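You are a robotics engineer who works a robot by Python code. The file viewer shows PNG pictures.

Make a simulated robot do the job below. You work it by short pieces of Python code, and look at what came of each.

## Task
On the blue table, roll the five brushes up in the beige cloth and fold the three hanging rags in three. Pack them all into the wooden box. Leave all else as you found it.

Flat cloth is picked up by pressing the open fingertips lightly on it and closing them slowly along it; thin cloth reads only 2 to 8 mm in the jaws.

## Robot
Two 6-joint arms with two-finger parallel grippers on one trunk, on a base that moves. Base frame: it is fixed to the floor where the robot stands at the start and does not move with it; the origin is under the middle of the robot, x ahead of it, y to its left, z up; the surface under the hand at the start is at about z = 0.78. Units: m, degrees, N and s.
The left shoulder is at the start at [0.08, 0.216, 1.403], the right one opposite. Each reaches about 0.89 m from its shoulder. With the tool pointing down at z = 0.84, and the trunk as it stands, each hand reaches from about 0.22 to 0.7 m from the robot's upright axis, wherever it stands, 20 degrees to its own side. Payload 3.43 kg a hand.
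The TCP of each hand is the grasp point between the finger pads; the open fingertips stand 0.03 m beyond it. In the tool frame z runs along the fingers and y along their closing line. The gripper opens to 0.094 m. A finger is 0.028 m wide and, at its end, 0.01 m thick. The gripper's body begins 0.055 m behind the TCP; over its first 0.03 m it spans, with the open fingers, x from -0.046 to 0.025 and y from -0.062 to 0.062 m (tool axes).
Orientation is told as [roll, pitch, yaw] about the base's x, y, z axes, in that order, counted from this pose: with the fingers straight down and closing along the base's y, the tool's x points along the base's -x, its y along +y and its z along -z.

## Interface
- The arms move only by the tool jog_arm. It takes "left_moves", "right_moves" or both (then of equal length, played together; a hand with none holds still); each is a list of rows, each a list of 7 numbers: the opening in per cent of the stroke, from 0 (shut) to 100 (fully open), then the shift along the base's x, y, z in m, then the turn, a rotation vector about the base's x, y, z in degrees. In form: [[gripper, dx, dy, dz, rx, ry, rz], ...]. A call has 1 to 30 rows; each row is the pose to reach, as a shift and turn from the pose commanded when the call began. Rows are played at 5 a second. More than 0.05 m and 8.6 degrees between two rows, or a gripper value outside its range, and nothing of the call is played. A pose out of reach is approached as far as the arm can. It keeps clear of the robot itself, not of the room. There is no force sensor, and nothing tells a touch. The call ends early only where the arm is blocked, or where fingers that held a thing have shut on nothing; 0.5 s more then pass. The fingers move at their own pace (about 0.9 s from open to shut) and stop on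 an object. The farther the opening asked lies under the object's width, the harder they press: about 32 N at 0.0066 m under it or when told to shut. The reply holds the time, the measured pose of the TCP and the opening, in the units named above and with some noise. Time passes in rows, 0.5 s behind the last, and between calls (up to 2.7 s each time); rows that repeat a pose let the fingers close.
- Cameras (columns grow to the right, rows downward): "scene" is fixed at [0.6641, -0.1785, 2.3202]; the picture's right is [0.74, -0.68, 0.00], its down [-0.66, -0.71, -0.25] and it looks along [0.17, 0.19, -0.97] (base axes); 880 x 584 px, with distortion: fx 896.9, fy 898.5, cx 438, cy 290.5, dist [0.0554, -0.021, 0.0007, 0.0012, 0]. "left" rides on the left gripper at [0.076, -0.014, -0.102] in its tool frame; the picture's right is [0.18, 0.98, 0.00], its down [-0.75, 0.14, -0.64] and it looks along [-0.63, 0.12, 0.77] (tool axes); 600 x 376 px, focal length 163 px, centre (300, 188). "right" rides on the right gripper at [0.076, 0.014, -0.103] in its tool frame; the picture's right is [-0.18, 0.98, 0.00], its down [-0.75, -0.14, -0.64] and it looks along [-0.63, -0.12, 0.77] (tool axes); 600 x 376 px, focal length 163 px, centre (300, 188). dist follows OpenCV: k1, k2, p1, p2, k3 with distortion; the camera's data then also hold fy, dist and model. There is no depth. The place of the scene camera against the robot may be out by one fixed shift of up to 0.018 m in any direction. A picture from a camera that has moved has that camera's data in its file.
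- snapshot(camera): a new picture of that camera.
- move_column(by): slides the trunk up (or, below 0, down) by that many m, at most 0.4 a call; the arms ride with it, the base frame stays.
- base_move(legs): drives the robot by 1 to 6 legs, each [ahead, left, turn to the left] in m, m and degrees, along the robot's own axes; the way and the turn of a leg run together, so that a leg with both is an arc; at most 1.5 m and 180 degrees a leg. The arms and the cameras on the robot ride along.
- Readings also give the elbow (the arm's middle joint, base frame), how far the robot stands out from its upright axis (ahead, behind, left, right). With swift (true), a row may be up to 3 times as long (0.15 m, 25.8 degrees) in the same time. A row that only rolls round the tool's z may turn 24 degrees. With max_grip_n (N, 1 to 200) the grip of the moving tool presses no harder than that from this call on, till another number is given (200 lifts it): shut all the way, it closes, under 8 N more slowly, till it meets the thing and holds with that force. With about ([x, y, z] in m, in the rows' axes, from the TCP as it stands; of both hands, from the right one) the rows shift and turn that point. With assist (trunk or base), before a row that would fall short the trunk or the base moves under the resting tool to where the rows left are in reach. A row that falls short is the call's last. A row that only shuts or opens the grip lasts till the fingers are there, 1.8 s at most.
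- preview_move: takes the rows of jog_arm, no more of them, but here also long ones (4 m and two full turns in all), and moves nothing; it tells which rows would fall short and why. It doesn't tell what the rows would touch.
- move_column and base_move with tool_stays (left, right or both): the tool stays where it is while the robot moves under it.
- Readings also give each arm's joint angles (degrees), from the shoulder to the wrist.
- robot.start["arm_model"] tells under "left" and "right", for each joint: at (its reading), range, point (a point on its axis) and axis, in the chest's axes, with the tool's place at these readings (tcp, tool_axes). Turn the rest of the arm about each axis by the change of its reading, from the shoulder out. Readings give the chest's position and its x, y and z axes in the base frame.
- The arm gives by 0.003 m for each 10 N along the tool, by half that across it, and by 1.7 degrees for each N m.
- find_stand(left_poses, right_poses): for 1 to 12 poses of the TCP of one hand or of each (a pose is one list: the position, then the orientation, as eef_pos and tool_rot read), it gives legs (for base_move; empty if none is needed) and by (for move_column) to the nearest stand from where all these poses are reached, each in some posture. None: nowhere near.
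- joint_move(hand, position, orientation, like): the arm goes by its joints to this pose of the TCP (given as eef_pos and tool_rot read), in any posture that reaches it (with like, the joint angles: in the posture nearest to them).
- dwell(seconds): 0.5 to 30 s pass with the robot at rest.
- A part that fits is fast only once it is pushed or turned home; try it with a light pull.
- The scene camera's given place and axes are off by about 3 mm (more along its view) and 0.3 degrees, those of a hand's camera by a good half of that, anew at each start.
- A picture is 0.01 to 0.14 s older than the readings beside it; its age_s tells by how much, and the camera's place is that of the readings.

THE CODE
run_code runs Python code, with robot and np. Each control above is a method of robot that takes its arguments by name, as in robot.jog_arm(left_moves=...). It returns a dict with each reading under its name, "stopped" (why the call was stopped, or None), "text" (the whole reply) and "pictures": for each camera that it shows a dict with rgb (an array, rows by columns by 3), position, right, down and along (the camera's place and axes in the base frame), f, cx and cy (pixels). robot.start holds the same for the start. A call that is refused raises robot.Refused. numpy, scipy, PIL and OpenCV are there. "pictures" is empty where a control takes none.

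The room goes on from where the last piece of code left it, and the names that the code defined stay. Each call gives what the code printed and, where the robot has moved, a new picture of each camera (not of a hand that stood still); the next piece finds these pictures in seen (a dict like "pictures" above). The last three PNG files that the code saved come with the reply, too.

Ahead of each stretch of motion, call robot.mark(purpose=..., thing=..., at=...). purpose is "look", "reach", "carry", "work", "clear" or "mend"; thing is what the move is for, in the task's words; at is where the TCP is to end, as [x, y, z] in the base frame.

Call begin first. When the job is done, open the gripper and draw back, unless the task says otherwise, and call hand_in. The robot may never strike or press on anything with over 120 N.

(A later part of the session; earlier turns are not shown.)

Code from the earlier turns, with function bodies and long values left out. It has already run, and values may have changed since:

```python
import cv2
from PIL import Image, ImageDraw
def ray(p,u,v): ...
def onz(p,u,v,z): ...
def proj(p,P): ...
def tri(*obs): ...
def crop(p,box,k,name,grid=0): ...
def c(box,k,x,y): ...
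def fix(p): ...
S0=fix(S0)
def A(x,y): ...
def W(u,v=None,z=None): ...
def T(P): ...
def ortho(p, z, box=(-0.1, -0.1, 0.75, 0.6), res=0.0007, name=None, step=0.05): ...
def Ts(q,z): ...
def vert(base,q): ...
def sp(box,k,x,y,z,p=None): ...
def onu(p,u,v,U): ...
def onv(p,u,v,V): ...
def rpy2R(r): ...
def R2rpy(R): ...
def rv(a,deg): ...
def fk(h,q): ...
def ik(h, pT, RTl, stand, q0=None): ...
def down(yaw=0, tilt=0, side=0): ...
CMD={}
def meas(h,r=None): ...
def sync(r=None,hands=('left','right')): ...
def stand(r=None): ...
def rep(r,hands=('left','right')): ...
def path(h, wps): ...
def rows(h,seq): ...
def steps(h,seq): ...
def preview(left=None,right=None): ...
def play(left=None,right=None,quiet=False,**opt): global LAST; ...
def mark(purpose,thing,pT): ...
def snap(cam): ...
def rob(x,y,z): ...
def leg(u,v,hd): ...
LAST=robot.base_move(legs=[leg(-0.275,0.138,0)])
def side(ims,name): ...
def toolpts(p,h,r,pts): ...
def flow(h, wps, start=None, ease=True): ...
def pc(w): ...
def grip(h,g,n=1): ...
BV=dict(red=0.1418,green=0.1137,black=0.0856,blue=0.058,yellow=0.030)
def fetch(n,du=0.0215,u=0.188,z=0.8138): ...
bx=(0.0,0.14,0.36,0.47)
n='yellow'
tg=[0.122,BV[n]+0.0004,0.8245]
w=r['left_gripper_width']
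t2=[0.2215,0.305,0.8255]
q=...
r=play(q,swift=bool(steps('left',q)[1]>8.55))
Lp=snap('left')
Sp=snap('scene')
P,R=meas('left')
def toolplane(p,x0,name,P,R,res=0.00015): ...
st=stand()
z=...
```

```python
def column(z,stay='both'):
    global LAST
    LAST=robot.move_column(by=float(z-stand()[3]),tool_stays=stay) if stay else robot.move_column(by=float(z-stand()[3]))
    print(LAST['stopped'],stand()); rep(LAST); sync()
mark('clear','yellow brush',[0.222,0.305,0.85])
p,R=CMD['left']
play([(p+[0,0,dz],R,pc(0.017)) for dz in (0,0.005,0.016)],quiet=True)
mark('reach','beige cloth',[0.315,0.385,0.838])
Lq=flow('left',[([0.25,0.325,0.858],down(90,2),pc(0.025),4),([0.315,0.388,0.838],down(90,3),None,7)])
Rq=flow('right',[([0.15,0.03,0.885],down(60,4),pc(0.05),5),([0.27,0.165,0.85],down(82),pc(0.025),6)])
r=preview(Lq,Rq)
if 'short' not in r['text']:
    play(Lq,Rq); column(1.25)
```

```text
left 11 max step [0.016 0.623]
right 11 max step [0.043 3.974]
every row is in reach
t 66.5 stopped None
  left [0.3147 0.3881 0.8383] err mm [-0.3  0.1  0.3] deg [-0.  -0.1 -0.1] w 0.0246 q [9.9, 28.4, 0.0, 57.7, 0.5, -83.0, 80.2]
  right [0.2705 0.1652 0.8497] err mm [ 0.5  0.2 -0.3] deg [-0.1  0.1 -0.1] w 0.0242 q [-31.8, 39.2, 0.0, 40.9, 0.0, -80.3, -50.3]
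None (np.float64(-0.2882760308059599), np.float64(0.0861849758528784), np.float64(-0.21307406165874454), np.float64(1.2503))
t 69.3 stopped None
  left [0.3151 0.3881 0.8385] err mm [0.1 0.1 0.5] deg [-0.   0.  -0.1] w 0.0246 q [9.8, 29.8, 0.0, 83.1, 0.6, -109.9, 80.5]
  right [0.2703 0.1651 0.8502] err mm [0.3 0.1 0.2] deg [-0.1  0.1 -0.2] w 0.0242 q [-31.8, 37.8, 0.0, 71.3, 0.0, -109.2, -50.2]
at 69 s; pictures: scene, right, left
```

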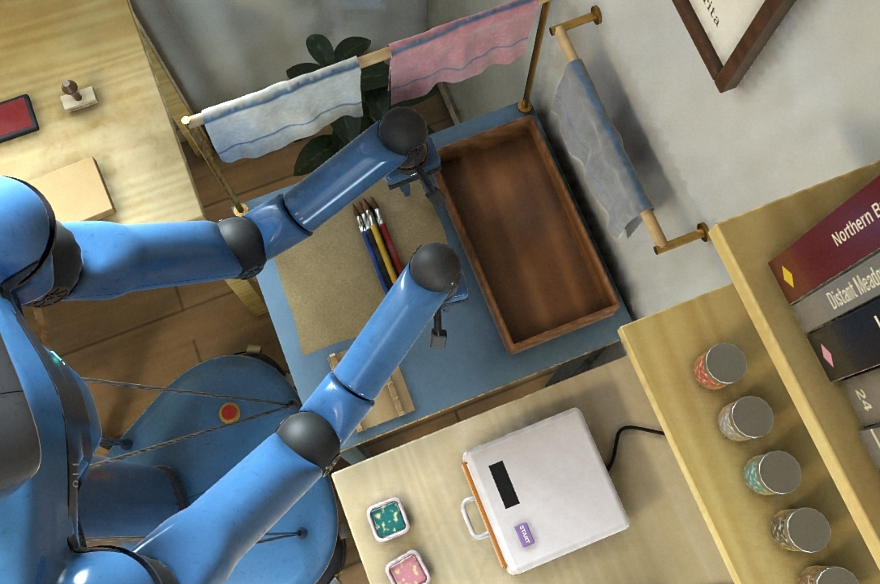

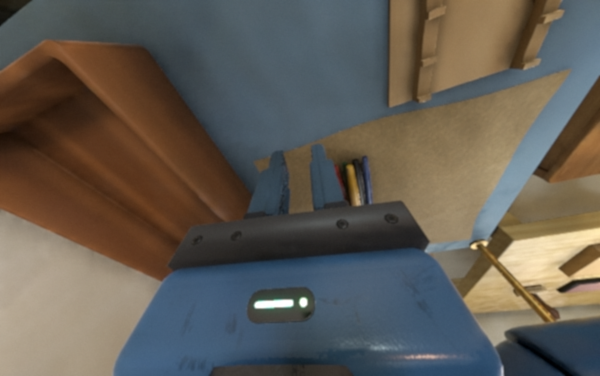

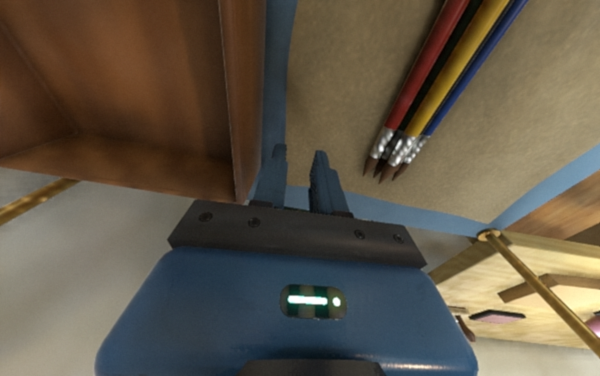

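```python
L3=seen['left'];R3=seen['right'];S3=fix(seen['scene'])
b2=(0.17,0.12,0.42,0.47)
side([ortho(p,0.7805,box=b2,res=0.00055,step=0.02) for p in (S0,L3,R3)],'a1.png')
side([ortho(p,0.845,box=(0.3,0.0,0.6,0.47),res=0.0007,step=0.02) for p in (S0,L3,R3)],'b1.png')
print('box corner FL',tri((L3,236,203),(S0,*A(778,455))))
X,e=tri((R3,43,40),(S0,*A(1020,1062)));print(T(X),e)
```

```text
box corner FL (array([1.1008, 0.3046, 0.8416]), [0.0019, 0.0019])
[0.3594 0.0426 0.8441] [0.0061, 0.0061]
at 69 s; pictures: a1.png
```

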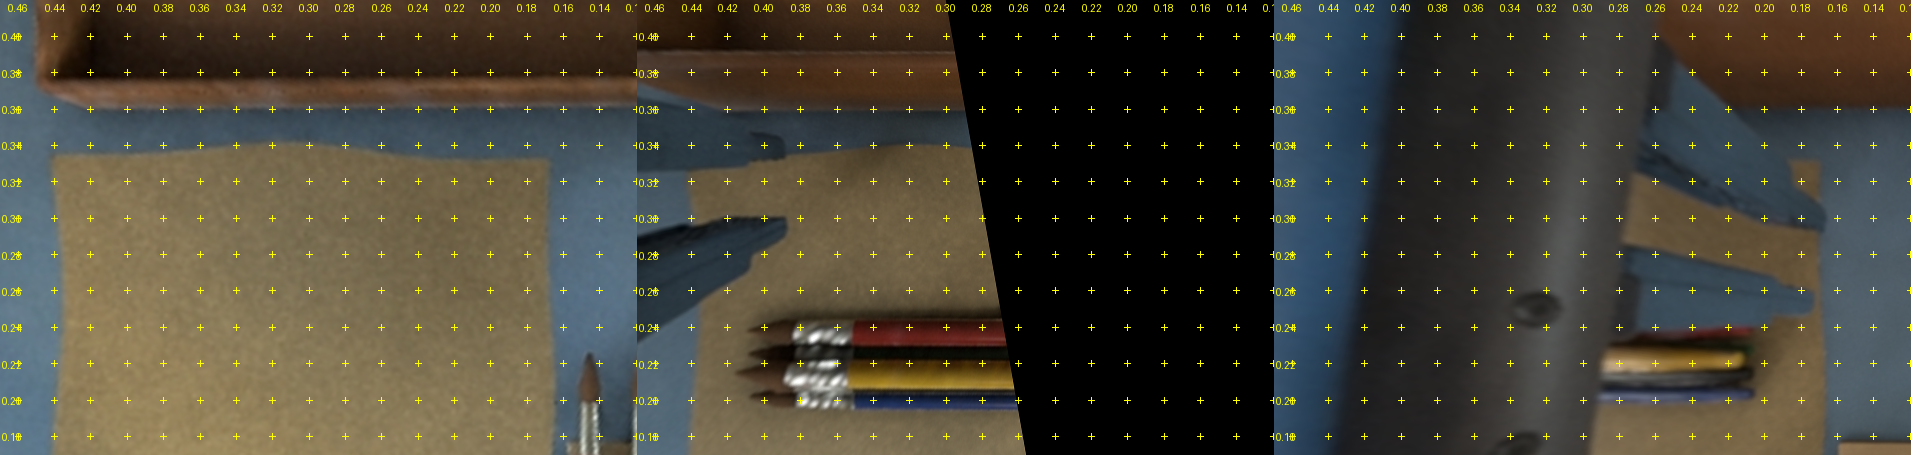

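```python
tl=[0.3263,0.39,0.809]; tr=[0.3228,0.215,0.809]
mark('reach','beige cloth',tl)
Lq=flow('left',[([0.3263,0.39,0.824],down(90),pc(0.0245),5),(tl,None,None,4)])
Rq=flow('right',[([0.321,0.213,0.826],down(90),pc(0.0245),5),(tr,None,None,4)])
r=preview(Lq,Rq)
if 'short' not in r['text']:
    play(Lq,Rq)
    Lp=snap('left');Rp=snap('right')
    side([Image.fromarray(p['rgb']).crop((230,100,380,220)).resize((900,720),Image.BICUBIC) for p in (Lp,Rp)],'a.png')
```

```text
left 9 max step [0.005 0.91 ]
right 9 max step [0.019 2.486]
every row is in reach
t 71.4 stopped None
  left [0.3264 0.3902 0.8109] err mm [0.1 0.2 1.9] deg [ 0.1 -0.1 -0. ] w 0.0246 q [9.6, 32.6, 0.0, 73.1, -0.1, -105.6, 80.5]
  right [0.322  0.2147 0.811 ] err mm [-0.8 -0.3  2. ] deg [0.2 0.  0.1] w 0.0242 q [-33.1, 55.5, 0.0, 30.2, 0.2, -85.7, -57.3]
at 71 s; pictures: scene, right, left, a.png
```

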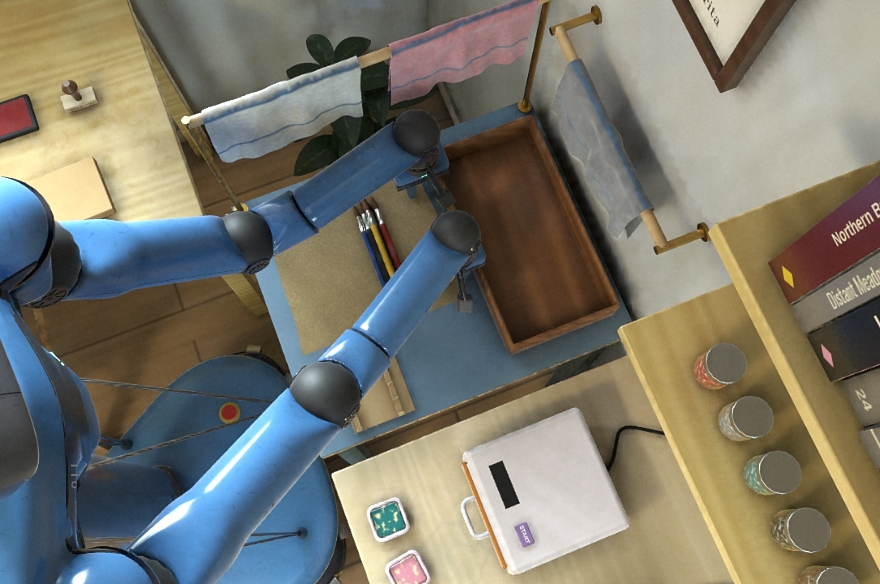

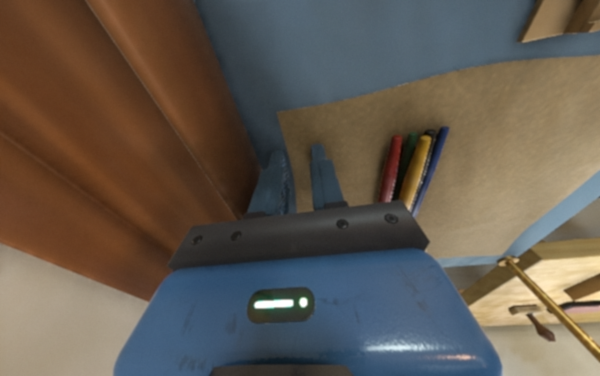

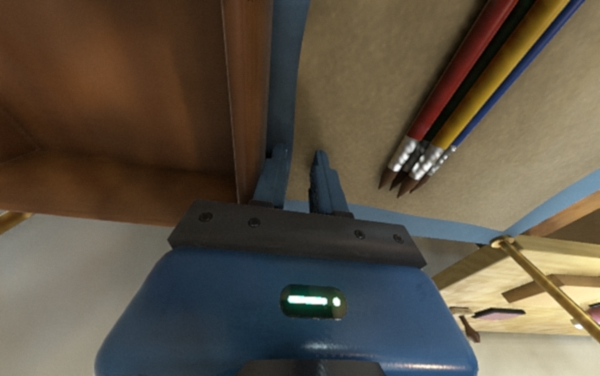

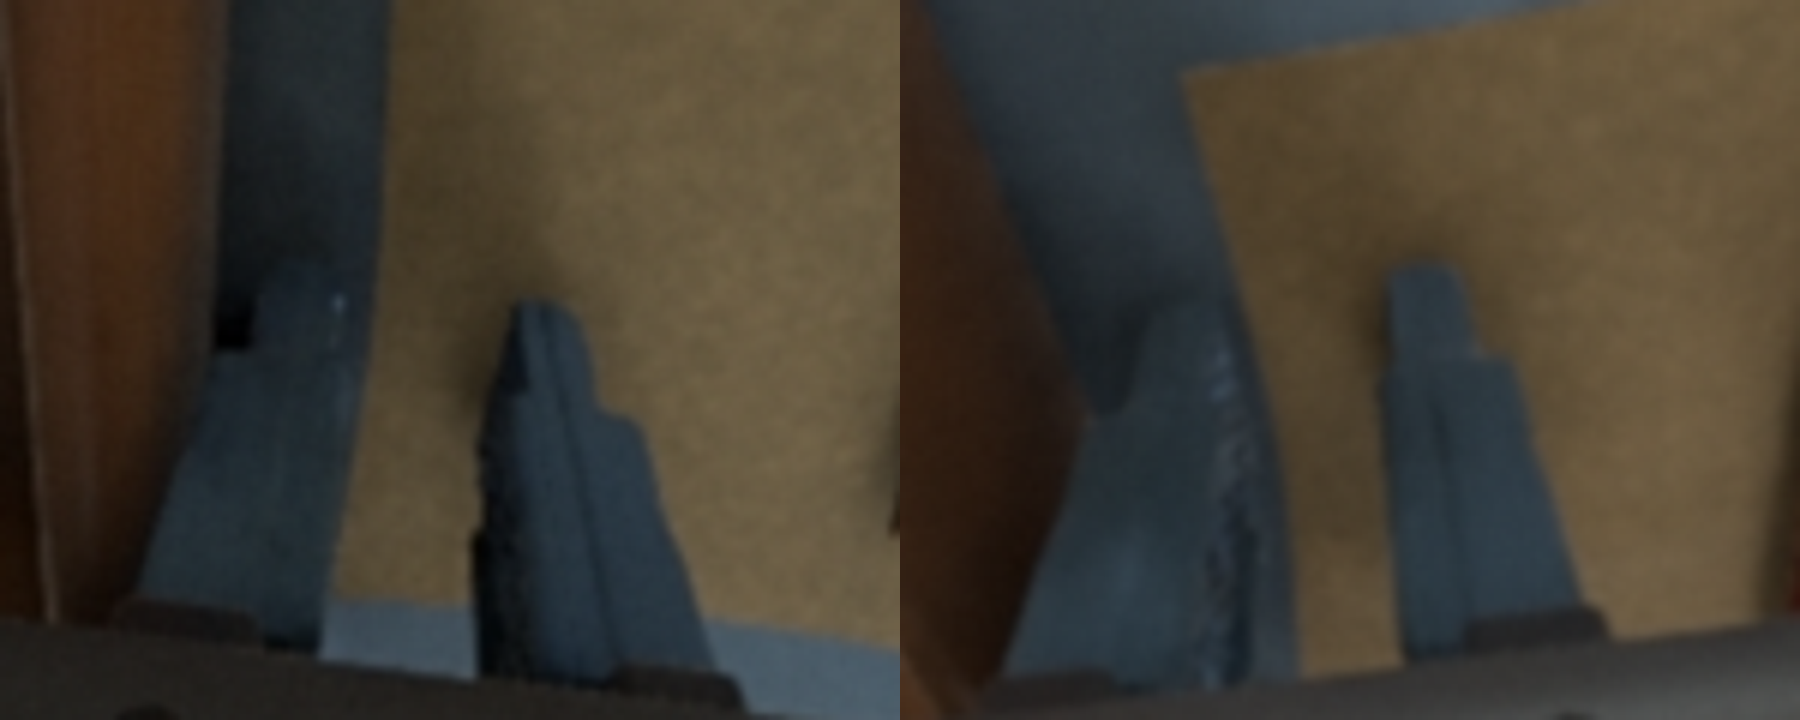

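```python
def pinch(h,w0,d,n=6,dz=0.0,wend=0.003):
    # close slowly; TCP drifts along unit vector d by half the closing, so the finger on that side stays put
    p,R=CMD[h]; d=np.array(d,float); out=[]
    for i in range(1,n+3):
        w=w0*max(0,1-i/n); wl=max(wend,w0*min(1,max(0,1-(i-1)/n)))
        out.append((p+d*(w0-wl)/2+[0,0,dz*min(1,i/2)],R,pc(w)))
    return out
mark('work','beige cloth',CMD['left'][0]+[-0.011,0,0])
play(pinch('left',0.0245,[-1,0,0],dz=0.0005),pinch('right',0.0245,[-1,0,0],dz=0.0005),max_grip_n=15)
def hands(box=(200,60,420,240),k=4,name='a.png'):
    global Lp,Rp
    Lp=snap('left');Rp=snap('right')
    side([Image.fromarray(p['rgb']).crop(box).resize(((box[2]-box[0])*k,(box[3]-box[1])*k),Image.BICUBIC) for p in (Lp,Rp)],name)
hands()
```

```text
t 74.2 stopped None
  left [0.3163 0.3897 0.8109] err mm [ 0.7 -0.3  1.4] deg [ 0.1 -0.4 -0.1] w 0.002 q [9.8, 30.6, 0.0, 76.6, 0.0, -106.8, 80.3]
  right [0.313  0.2149 0.8111] err mm [ 0.9 -0.1  1.6] deg [ 0.  -0.3  0.1] w 0.002 q [-33.7, 52.0, 0.0, 37.4, -0.2, -89.1, -56.7]
at 75 s; pictures: scene, right, left, a.png
```

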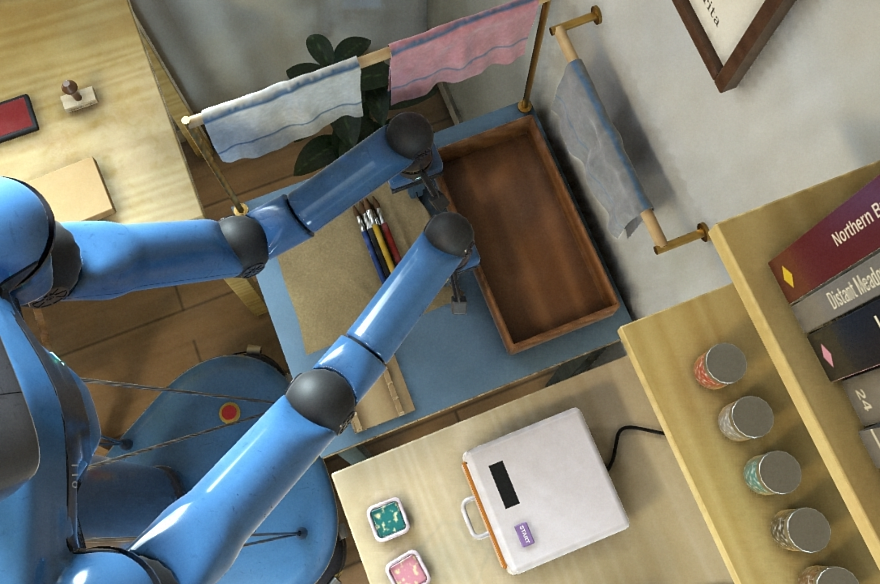

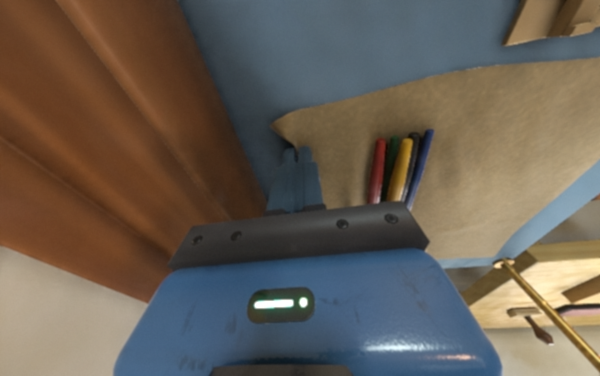

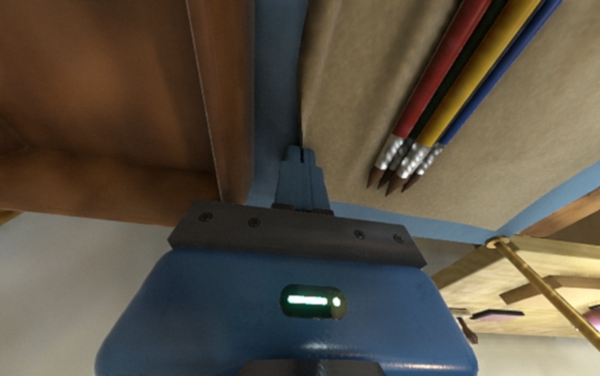

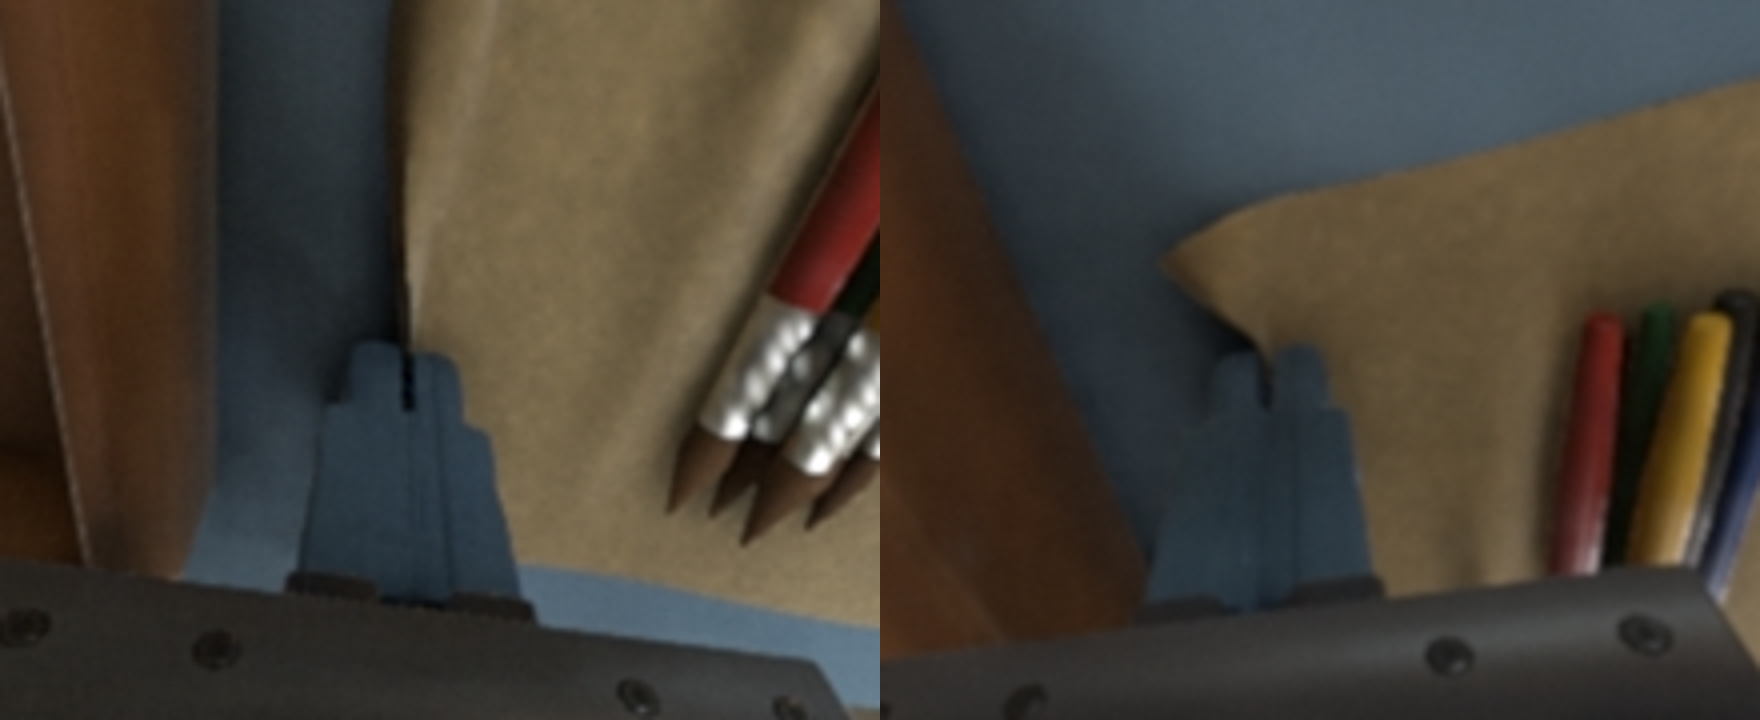

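```python
def tipw(u,v,z,R): return np.array([u,v,z])-0.03*R[:,2]
def arc(h,v,du=0):
    wps=[]
    for (u,z,t,n) in [(0.303,0.815,3,4),(0.273,0.843,10,4),(0.238,0.852,18,3),(0.205,0.838,24,3),(0.187,0.810,28,3),(0.187,0.790,30,3)]:
        R=down(90,t); wps.append((tipw(u+du,v,z,R),R,0,n))
    return flow(h,wps)
Lq=arc('left',0.39); Rq=arc('right',0.215,0.001)
r=preview(Lq,Rq)
if 'short' not in r['text']:
    mark('work','beige cloth',Lq[-1][0]); play(Lq,Rq); hands()
```

```text
left 20 max step [0.014 2.87 ]
right 20 max step [0.014 2.87 ]
every row is in reach
t 79.0 stopped None
  left [0.1722 0.3904 0.8157] err mm [ 0.2  0.4 -0.3] deg [-0.3 -0.1  0.2] w 0.002 q [18.1, -7.4, 0.0, 123.6, 9.0, -87.4, 74.3]
  right [0.1728 0.2153 0.8152] err mm [-0.2  0.3 -0.8] deg [ 0.1 -0.2  0.1] w 0.002 q [-51.2, 15.8, 0.0, 95.5, -22.9, -90.9, -43.7]
at 79 s; pictures: scene, right, left, a.png
```

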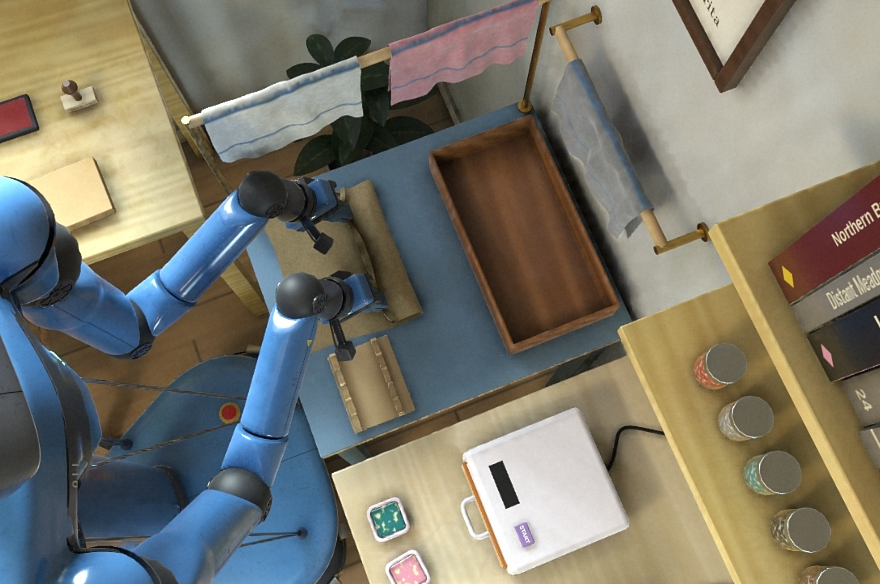

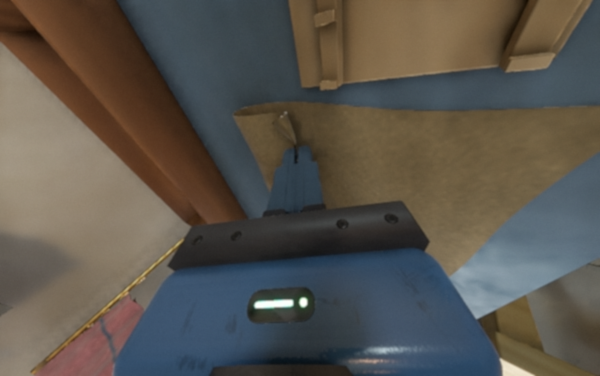

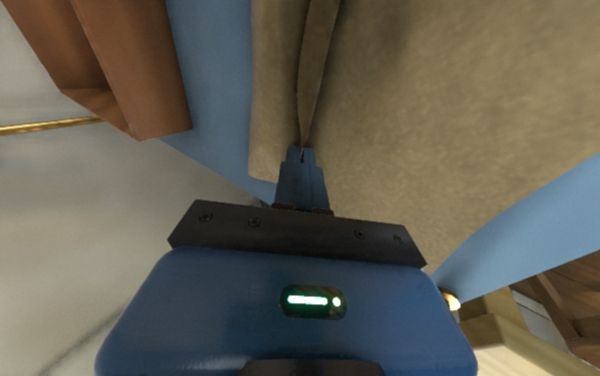

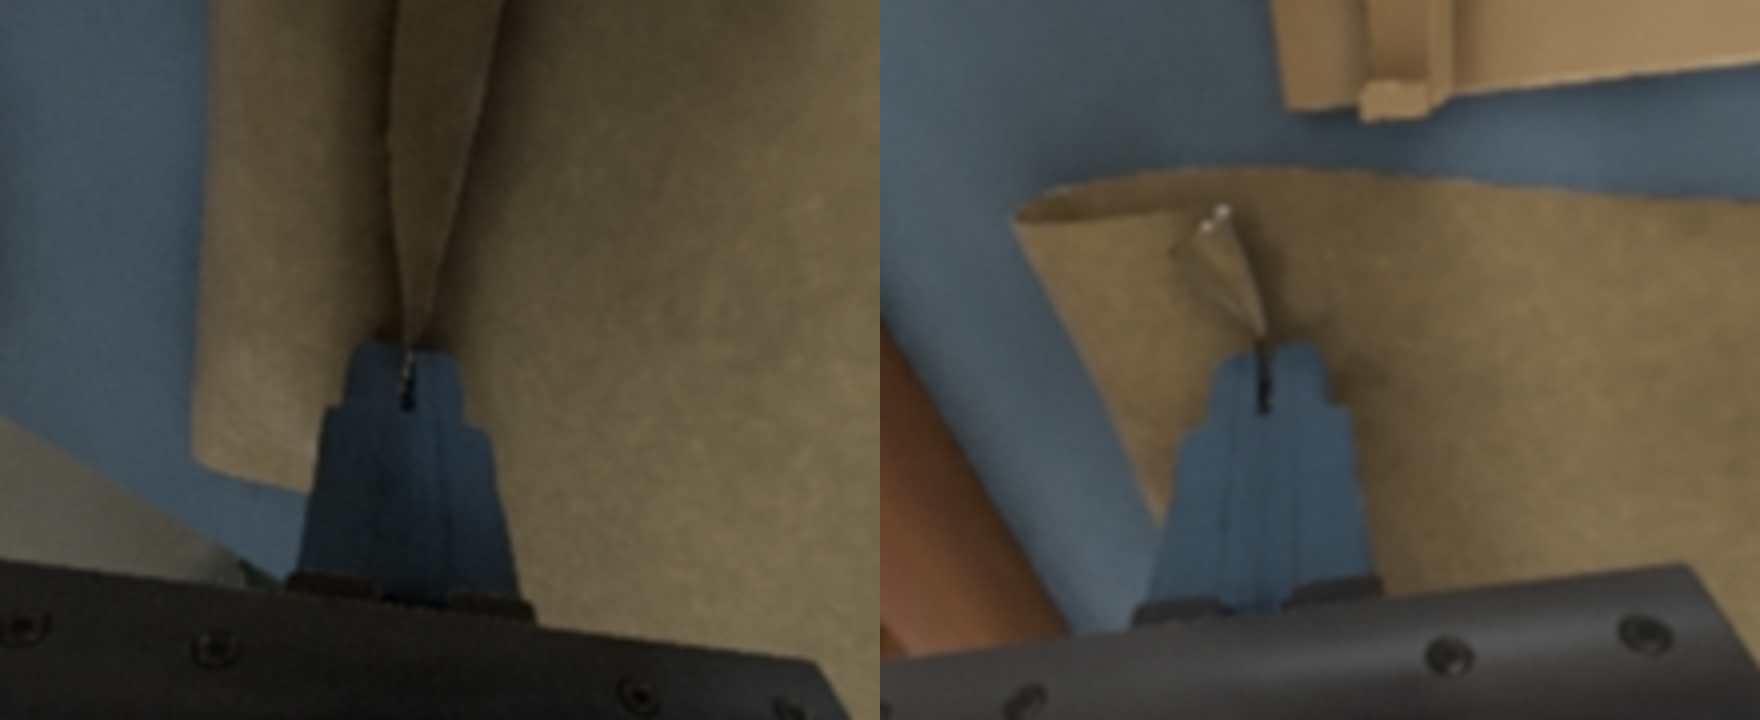

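```python
Sp=snap('scene')
b2=(0.0,0.13,0.36,0.47)
side([ortho(p,0.79,box=b2,res=0.00055,step=0.02) for p in (Sp,Lp,Rp)],'a.png')
```

```text
at 79 s; pictures: a.png
```

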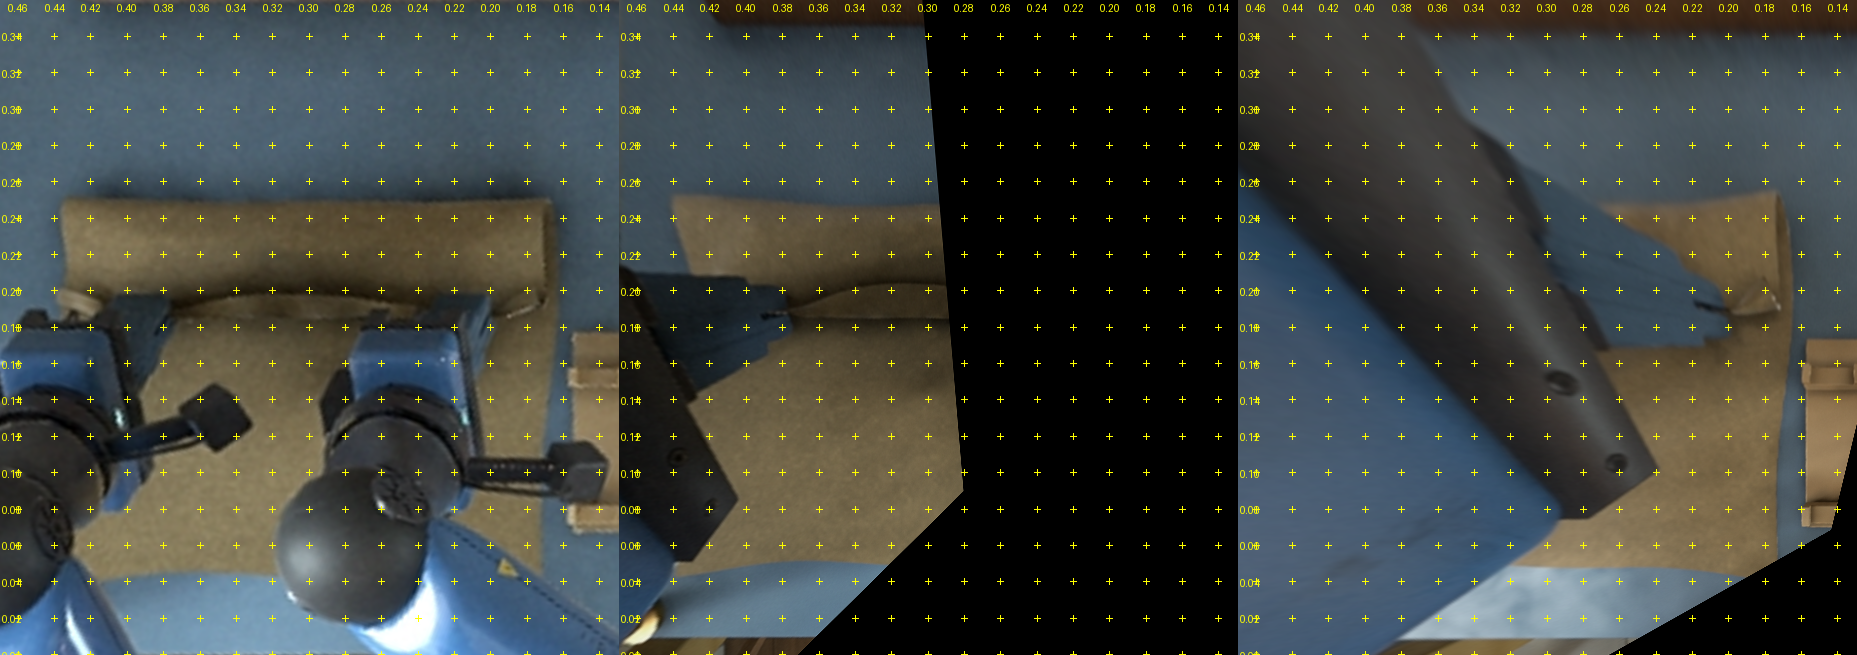

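```python
mark('clear','beige cloth',CMD['left'][0])
column(1.37)
def relq(h,v):
    p,R=CMD[h]
    q=[(p+[-0.002,0,0.002],R,pc(0.012)),(p+[-0.004,0,0.004],R,pc(0.012))]
    return q+flow(h,[(p+[-0.02,0,0.028],down(90,24),pc(0.018),3),([0.056,v,0.835],down(90),pc(0.0245),8)],start=q[-1])
Lq=relq('left',0.39);Rq=relq('right',0.215)
r=preview(Lq,Rq)
if 'short' not in r['text']:
    mark('reach','beige cloth',Lq[-1][0]); play(Lq,Rq)
    Lp=snap('left');Rp=snap('right');Sp=snap('scene')
    side([ortho(p,0.781,box=b2,res=0.00055,step=0.02) for p in (Sp,Lp,Rp)],'a.png')
```

```text
None (np.float64(-0.28859189040333283), np.float64(0.08616972086197534), np.float64(-0.21307406165874454), np.float64(1.3672))
t 81.4 stopped None
  left [0.1727 0.3904 0.8144] err mm [ 0.7  0.4 -1.6] deg [-0.3 -0.1  0.2] w 0.002 q [18.1, -10.2, 0.0, 104.7, 9.9, -66.0, 70.7]
  right [0.1729 0.2153 0.8152] err mm [-0.1  0.3 -0.8] deg [ 0.2 -0.2  0.2] w 0.002 q [-51.2, 14.3, 0.0, 76.5, -24.0, -72.1, -35.5]
left 13 max step [0.016 3.609]
right 13 max step [0.016 3.588]
every row is in reach
t 84.5 stopped None
  left [0.0557 0.3893 0.836 ] err mm [-0.3 -0.7  1. ] deg [ 0.2 -0.  -0.4] w 0.0234 q [18.6, -12.2, 0.0, 115.4, -0.2, -103.0, 71.3]
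  right [0.0557 0.2147 0.8361] err mm [-0.3 -0.3  1.1] deg [0.1 0.  0.4] w 0.025 q [-52.6, 12.6, 0.0, 87.6, 0.1, -100.1, -37.9]
at 84 s; pictures: scene, right, left, a.png
```

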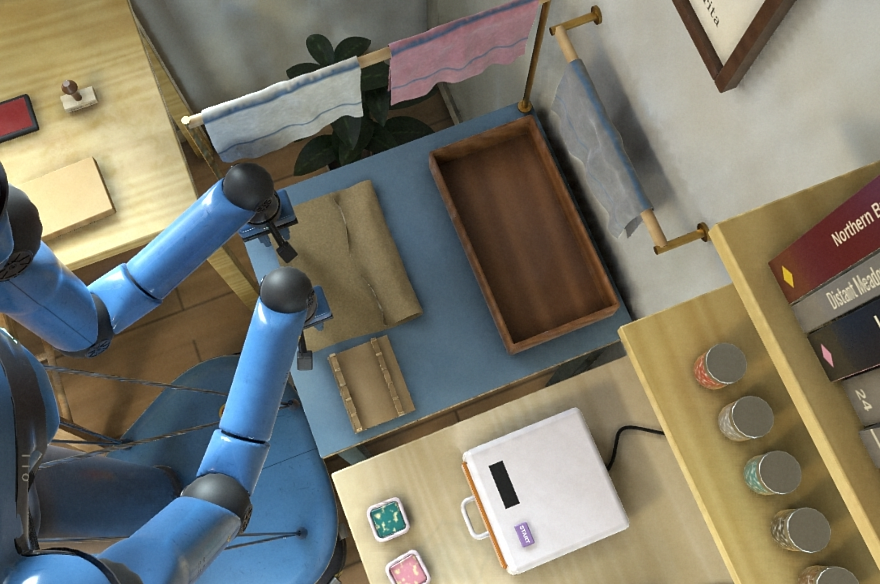

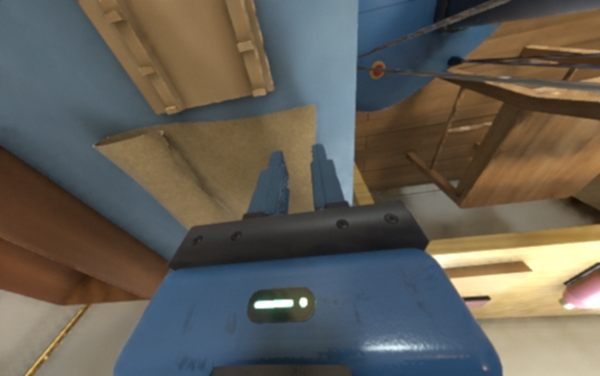

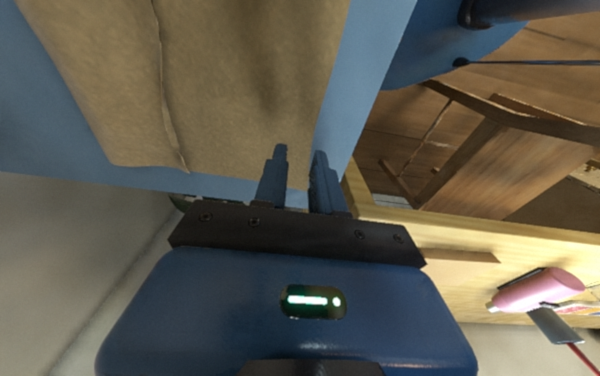

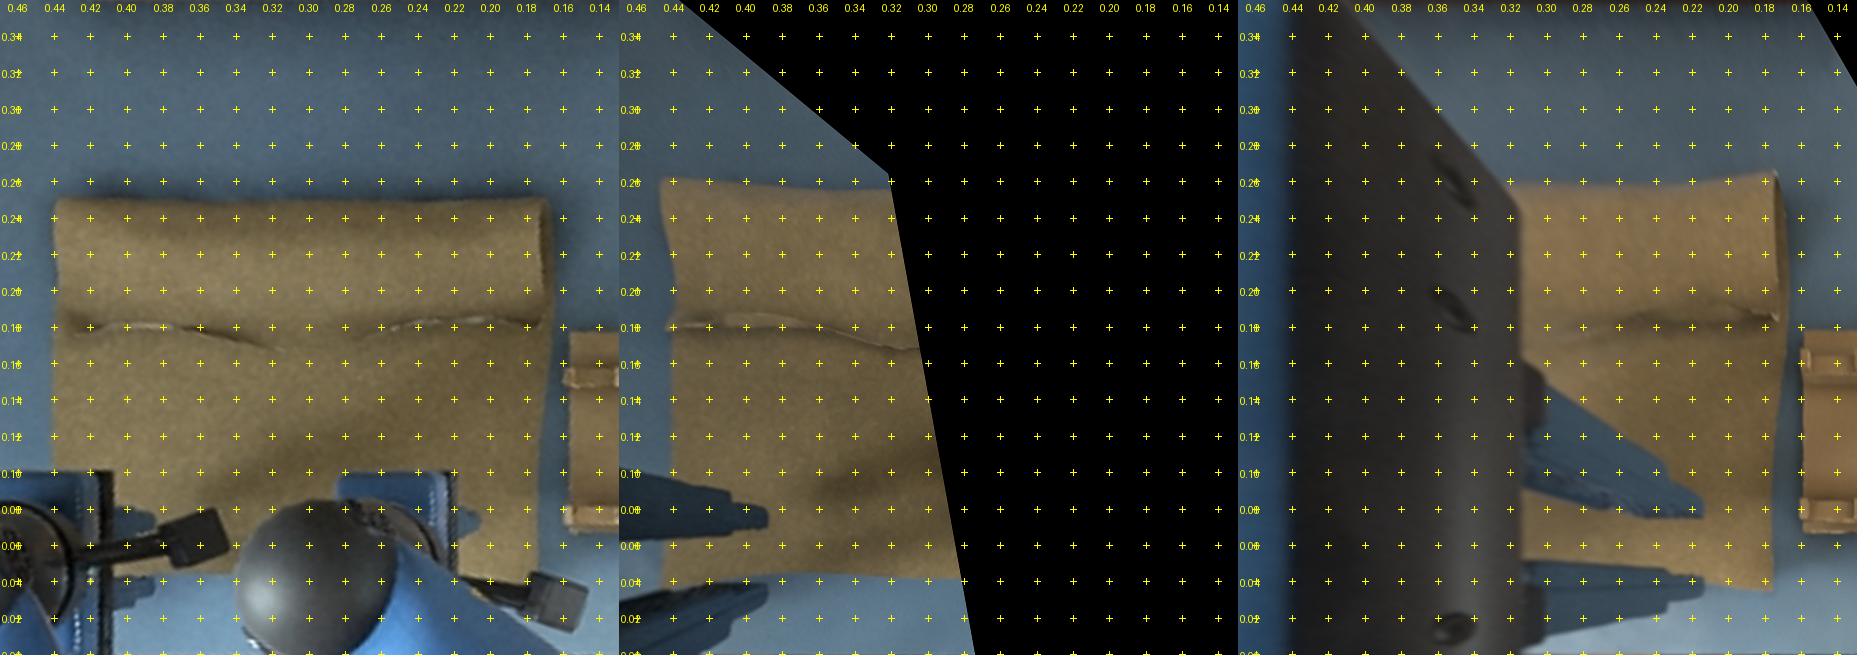

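```python
tl=[0.0505,0.39,0.8093]; tr=[0.0495,0.215,0.8093]
mark('reach','beige cloth',tl)
Lq=flow('left',[([0.0505,0.39,0.82],down(90),pc(0.0245),2),(tl,None,None,3)])
Rq=flow('right',[([0.0495,0.215,0.82],down(90),pc(0.0245),2),(tr,None,None,3)])
def pinch2(h,q,w0,d,**k):
    sv=CMD[h]; CMD[h]=q[-1][:2]; o=pinch(h,w0,d,**k); CMD[h]=sv; return q+o
play(pinch2('left',Lq,0.0245,[1,0,0]),pinch2('right',Rq,0.0245,[1,0,0]))
assert LAST['left_gripper_width']>0.001 and LAST['right_gripper_width']>0.001
def arc(h,v,du=0):
    wps=[]
    for (u,z,t,n) in [(0.08,0.82,2,3),(0.135,0.868,8,4),(0.205,0.885,15,4),(0.275,0.858,20,4),(0.311,0.812,22,5)]:
        R=down(90,t); wps.append((tipw(u+du,v,z,R),R,0,n))
    return flow(h,wps)
Lq=arc('left',0.39); Rq=arc('right',0.215)
r=preview(Lq,Rq)
if 'short' not in r['text']:
    mark('work','beige cloth',Lq[-1][0]); play(Lq,Rq); hands()
    Sp=snap('scene'); side([ortho(p,0.79,box=b2,res=0.00055,step=0.02) for p in (Sp,Lp,Rp)],'b.png')
```

```text
t 88.1 stopped None
  left [0.0604 0.3896 0.8111] err mm [-0.9 -0.4  1.8] deg [ 0.3  0.1 -0.4] w 0.002 q [18.2, -11.6, 0.0, 110.3, -0.3, -98.7, 71.6]
  right [0.0598 0.2148 0.8111] err mm [-0.5 -0.2  1.8] deg [-0.   0.1  0.4] w 0.002 q [-52.2, 13.1, 0.0, 82.4, 0.1, -95.5, -38.4]
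left 20 max step [0.02 1.85]
right 20 max step [0.02 1.85]
every row is in reach
t 92.8 stopped None
  left [0.299  0.3895 0.8406] err mm [-0.8 -0.5  0.8] deg [ 0.3 -0.  -0.2] w 0.002 q [11.7, 13.2, 0.0, 84.8, 4.1, -76.4, 78.1]
  right [0.2996 0.2152 0.8403] err mm [-0.1  0.2  0.5] deg [-0.4  0.1  0.1] w 0.002 q [-38.9, 35.5, 0.0, 49.8, -14.8, -68.8, -48.1]
at 93 s; pictures: scene, right, left, a.png, b.png
```

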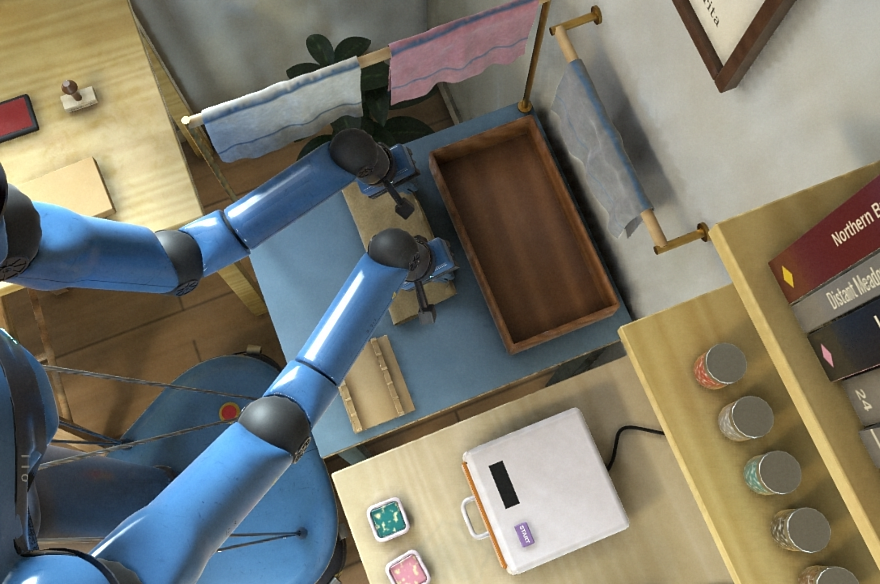

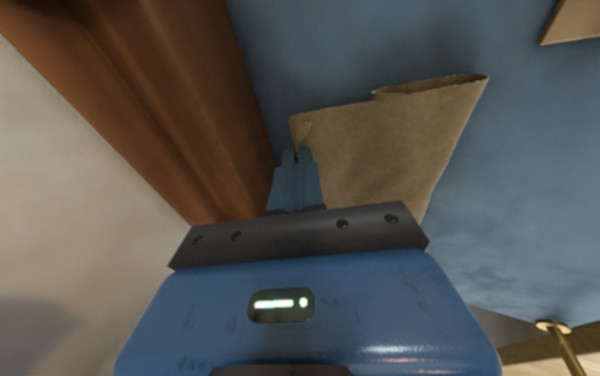

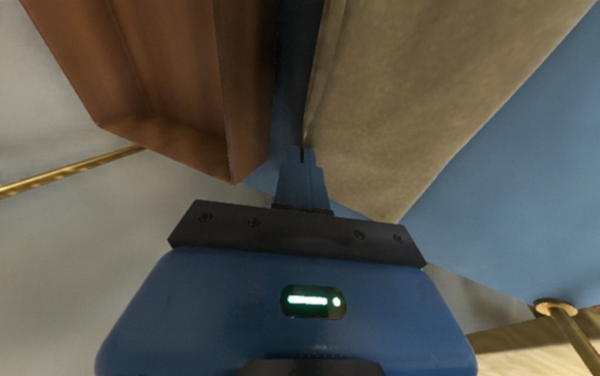

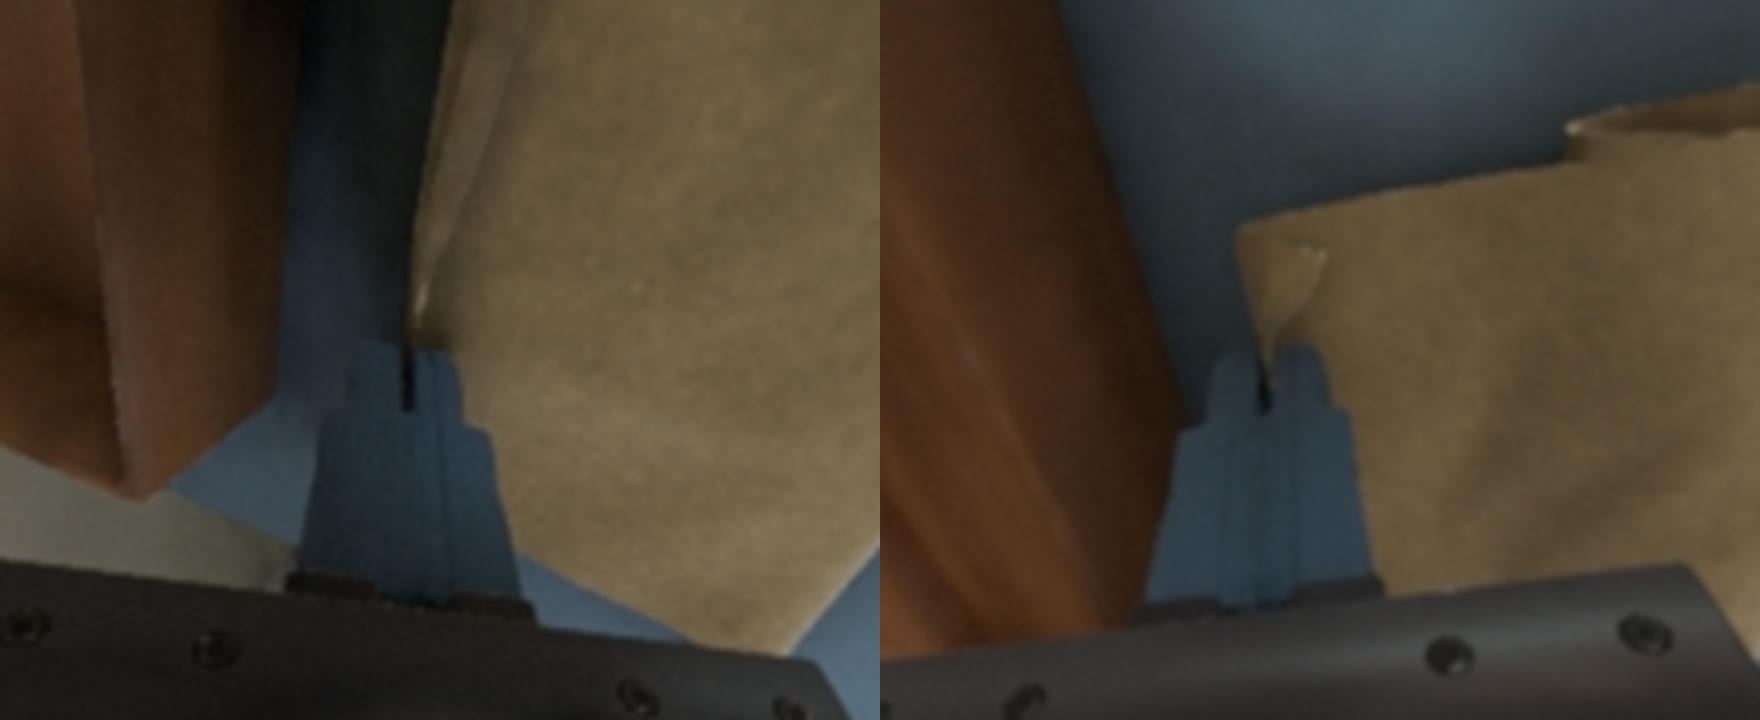

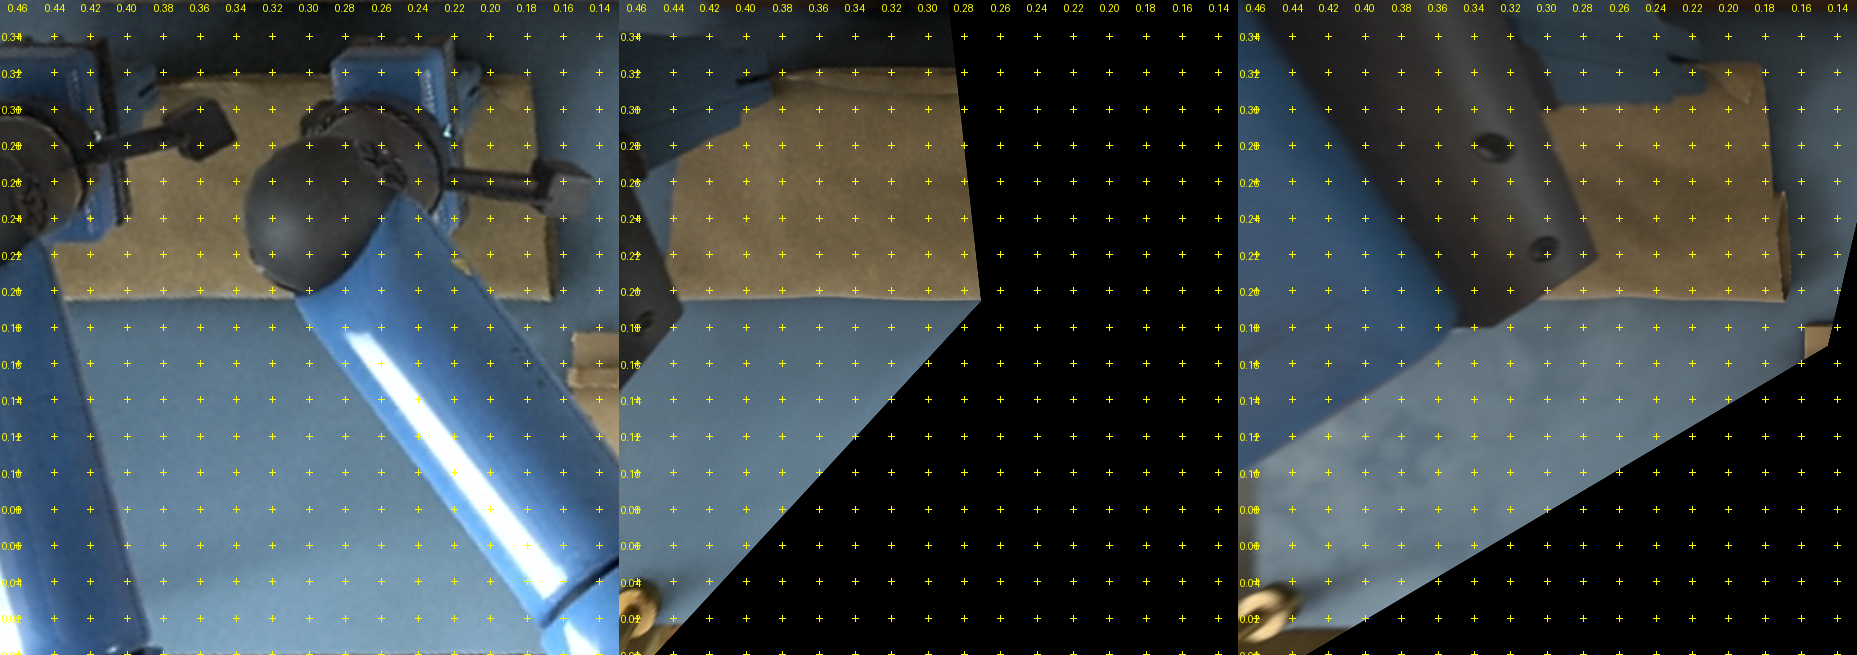

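```python
def wipe(h,v):
    R=down(90,22)
    q=flow(h,[(tipw(0.311,v,0.789,R),R,0,3)])
    q+=[(tipw(0.313,v,0.7885,R),R,pc(0.010)),(tipw(0.315,v,0.7885,R),R,pc(0.010))]
    return q
Lq=wipe('left',0.39); Rq=wipe('right',0.215)
R=down(90,22)
Lq+=flow('left',[(tipw(0.333,0.39,0.7895,R),R,pc(0.010),4),(tipw(0.333,0.388,0.815,R),R,pc(0.012),2),([0.29,0.37,0.862],down(90,14),pc(0.04),3),([0.2245,0.305,0.852],down(90),pc(0.072),7)],start=Lq[-1])
Rq+=flow('right',[(tipw(0.333,0.215,0.7895,R),R,pc(0.010),4),(tipw(0.333,0.213,0.815,R),R,pc(0.012),2),([0.29,0.175,0.862],down(90,24),pc(0.03),3),([0.20,0.07,0.875],down(80,32),pc(0.05),7)],start=Rq[-1])
r=preview(Lq,Rq)
if 'short' not in r['text']:
    mark('clear','beige cloth',Lq[-1][0]); play(Lq,Rq); hands((150,20,450,240),3)
    Sp=snap('scene'); side([ortho(p,0.79,box=b2,res=0.00055,step=0.02) for p in (Sp,Lp,Rp)],'b.png')
```

```text
left 21 max step [0.016 3.334]
right 21 max step [0.024 2.739]
every row is in reach
t 97.7 stopped None
  left [0.2243 0.305  0.8532] err mm [-0.2 -0.   1.2] deg [ 0.   0.3 -0.2] w 0.0729 q [0.6, 12.6, 0.0, 90.3, 0.0, -103.1, 89.4]
  right [0.2003 0.0699 0.8756] err mm [ 0.3 -0.1  0.6] deg [-0.2  0.   0. ] w 0.0484 q [-33.8, 1.2, 0.0, 103.0, -17.6, -77.4, -46.7]
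at 98 s; pictures: scene, right, left, a.png, b.png
```

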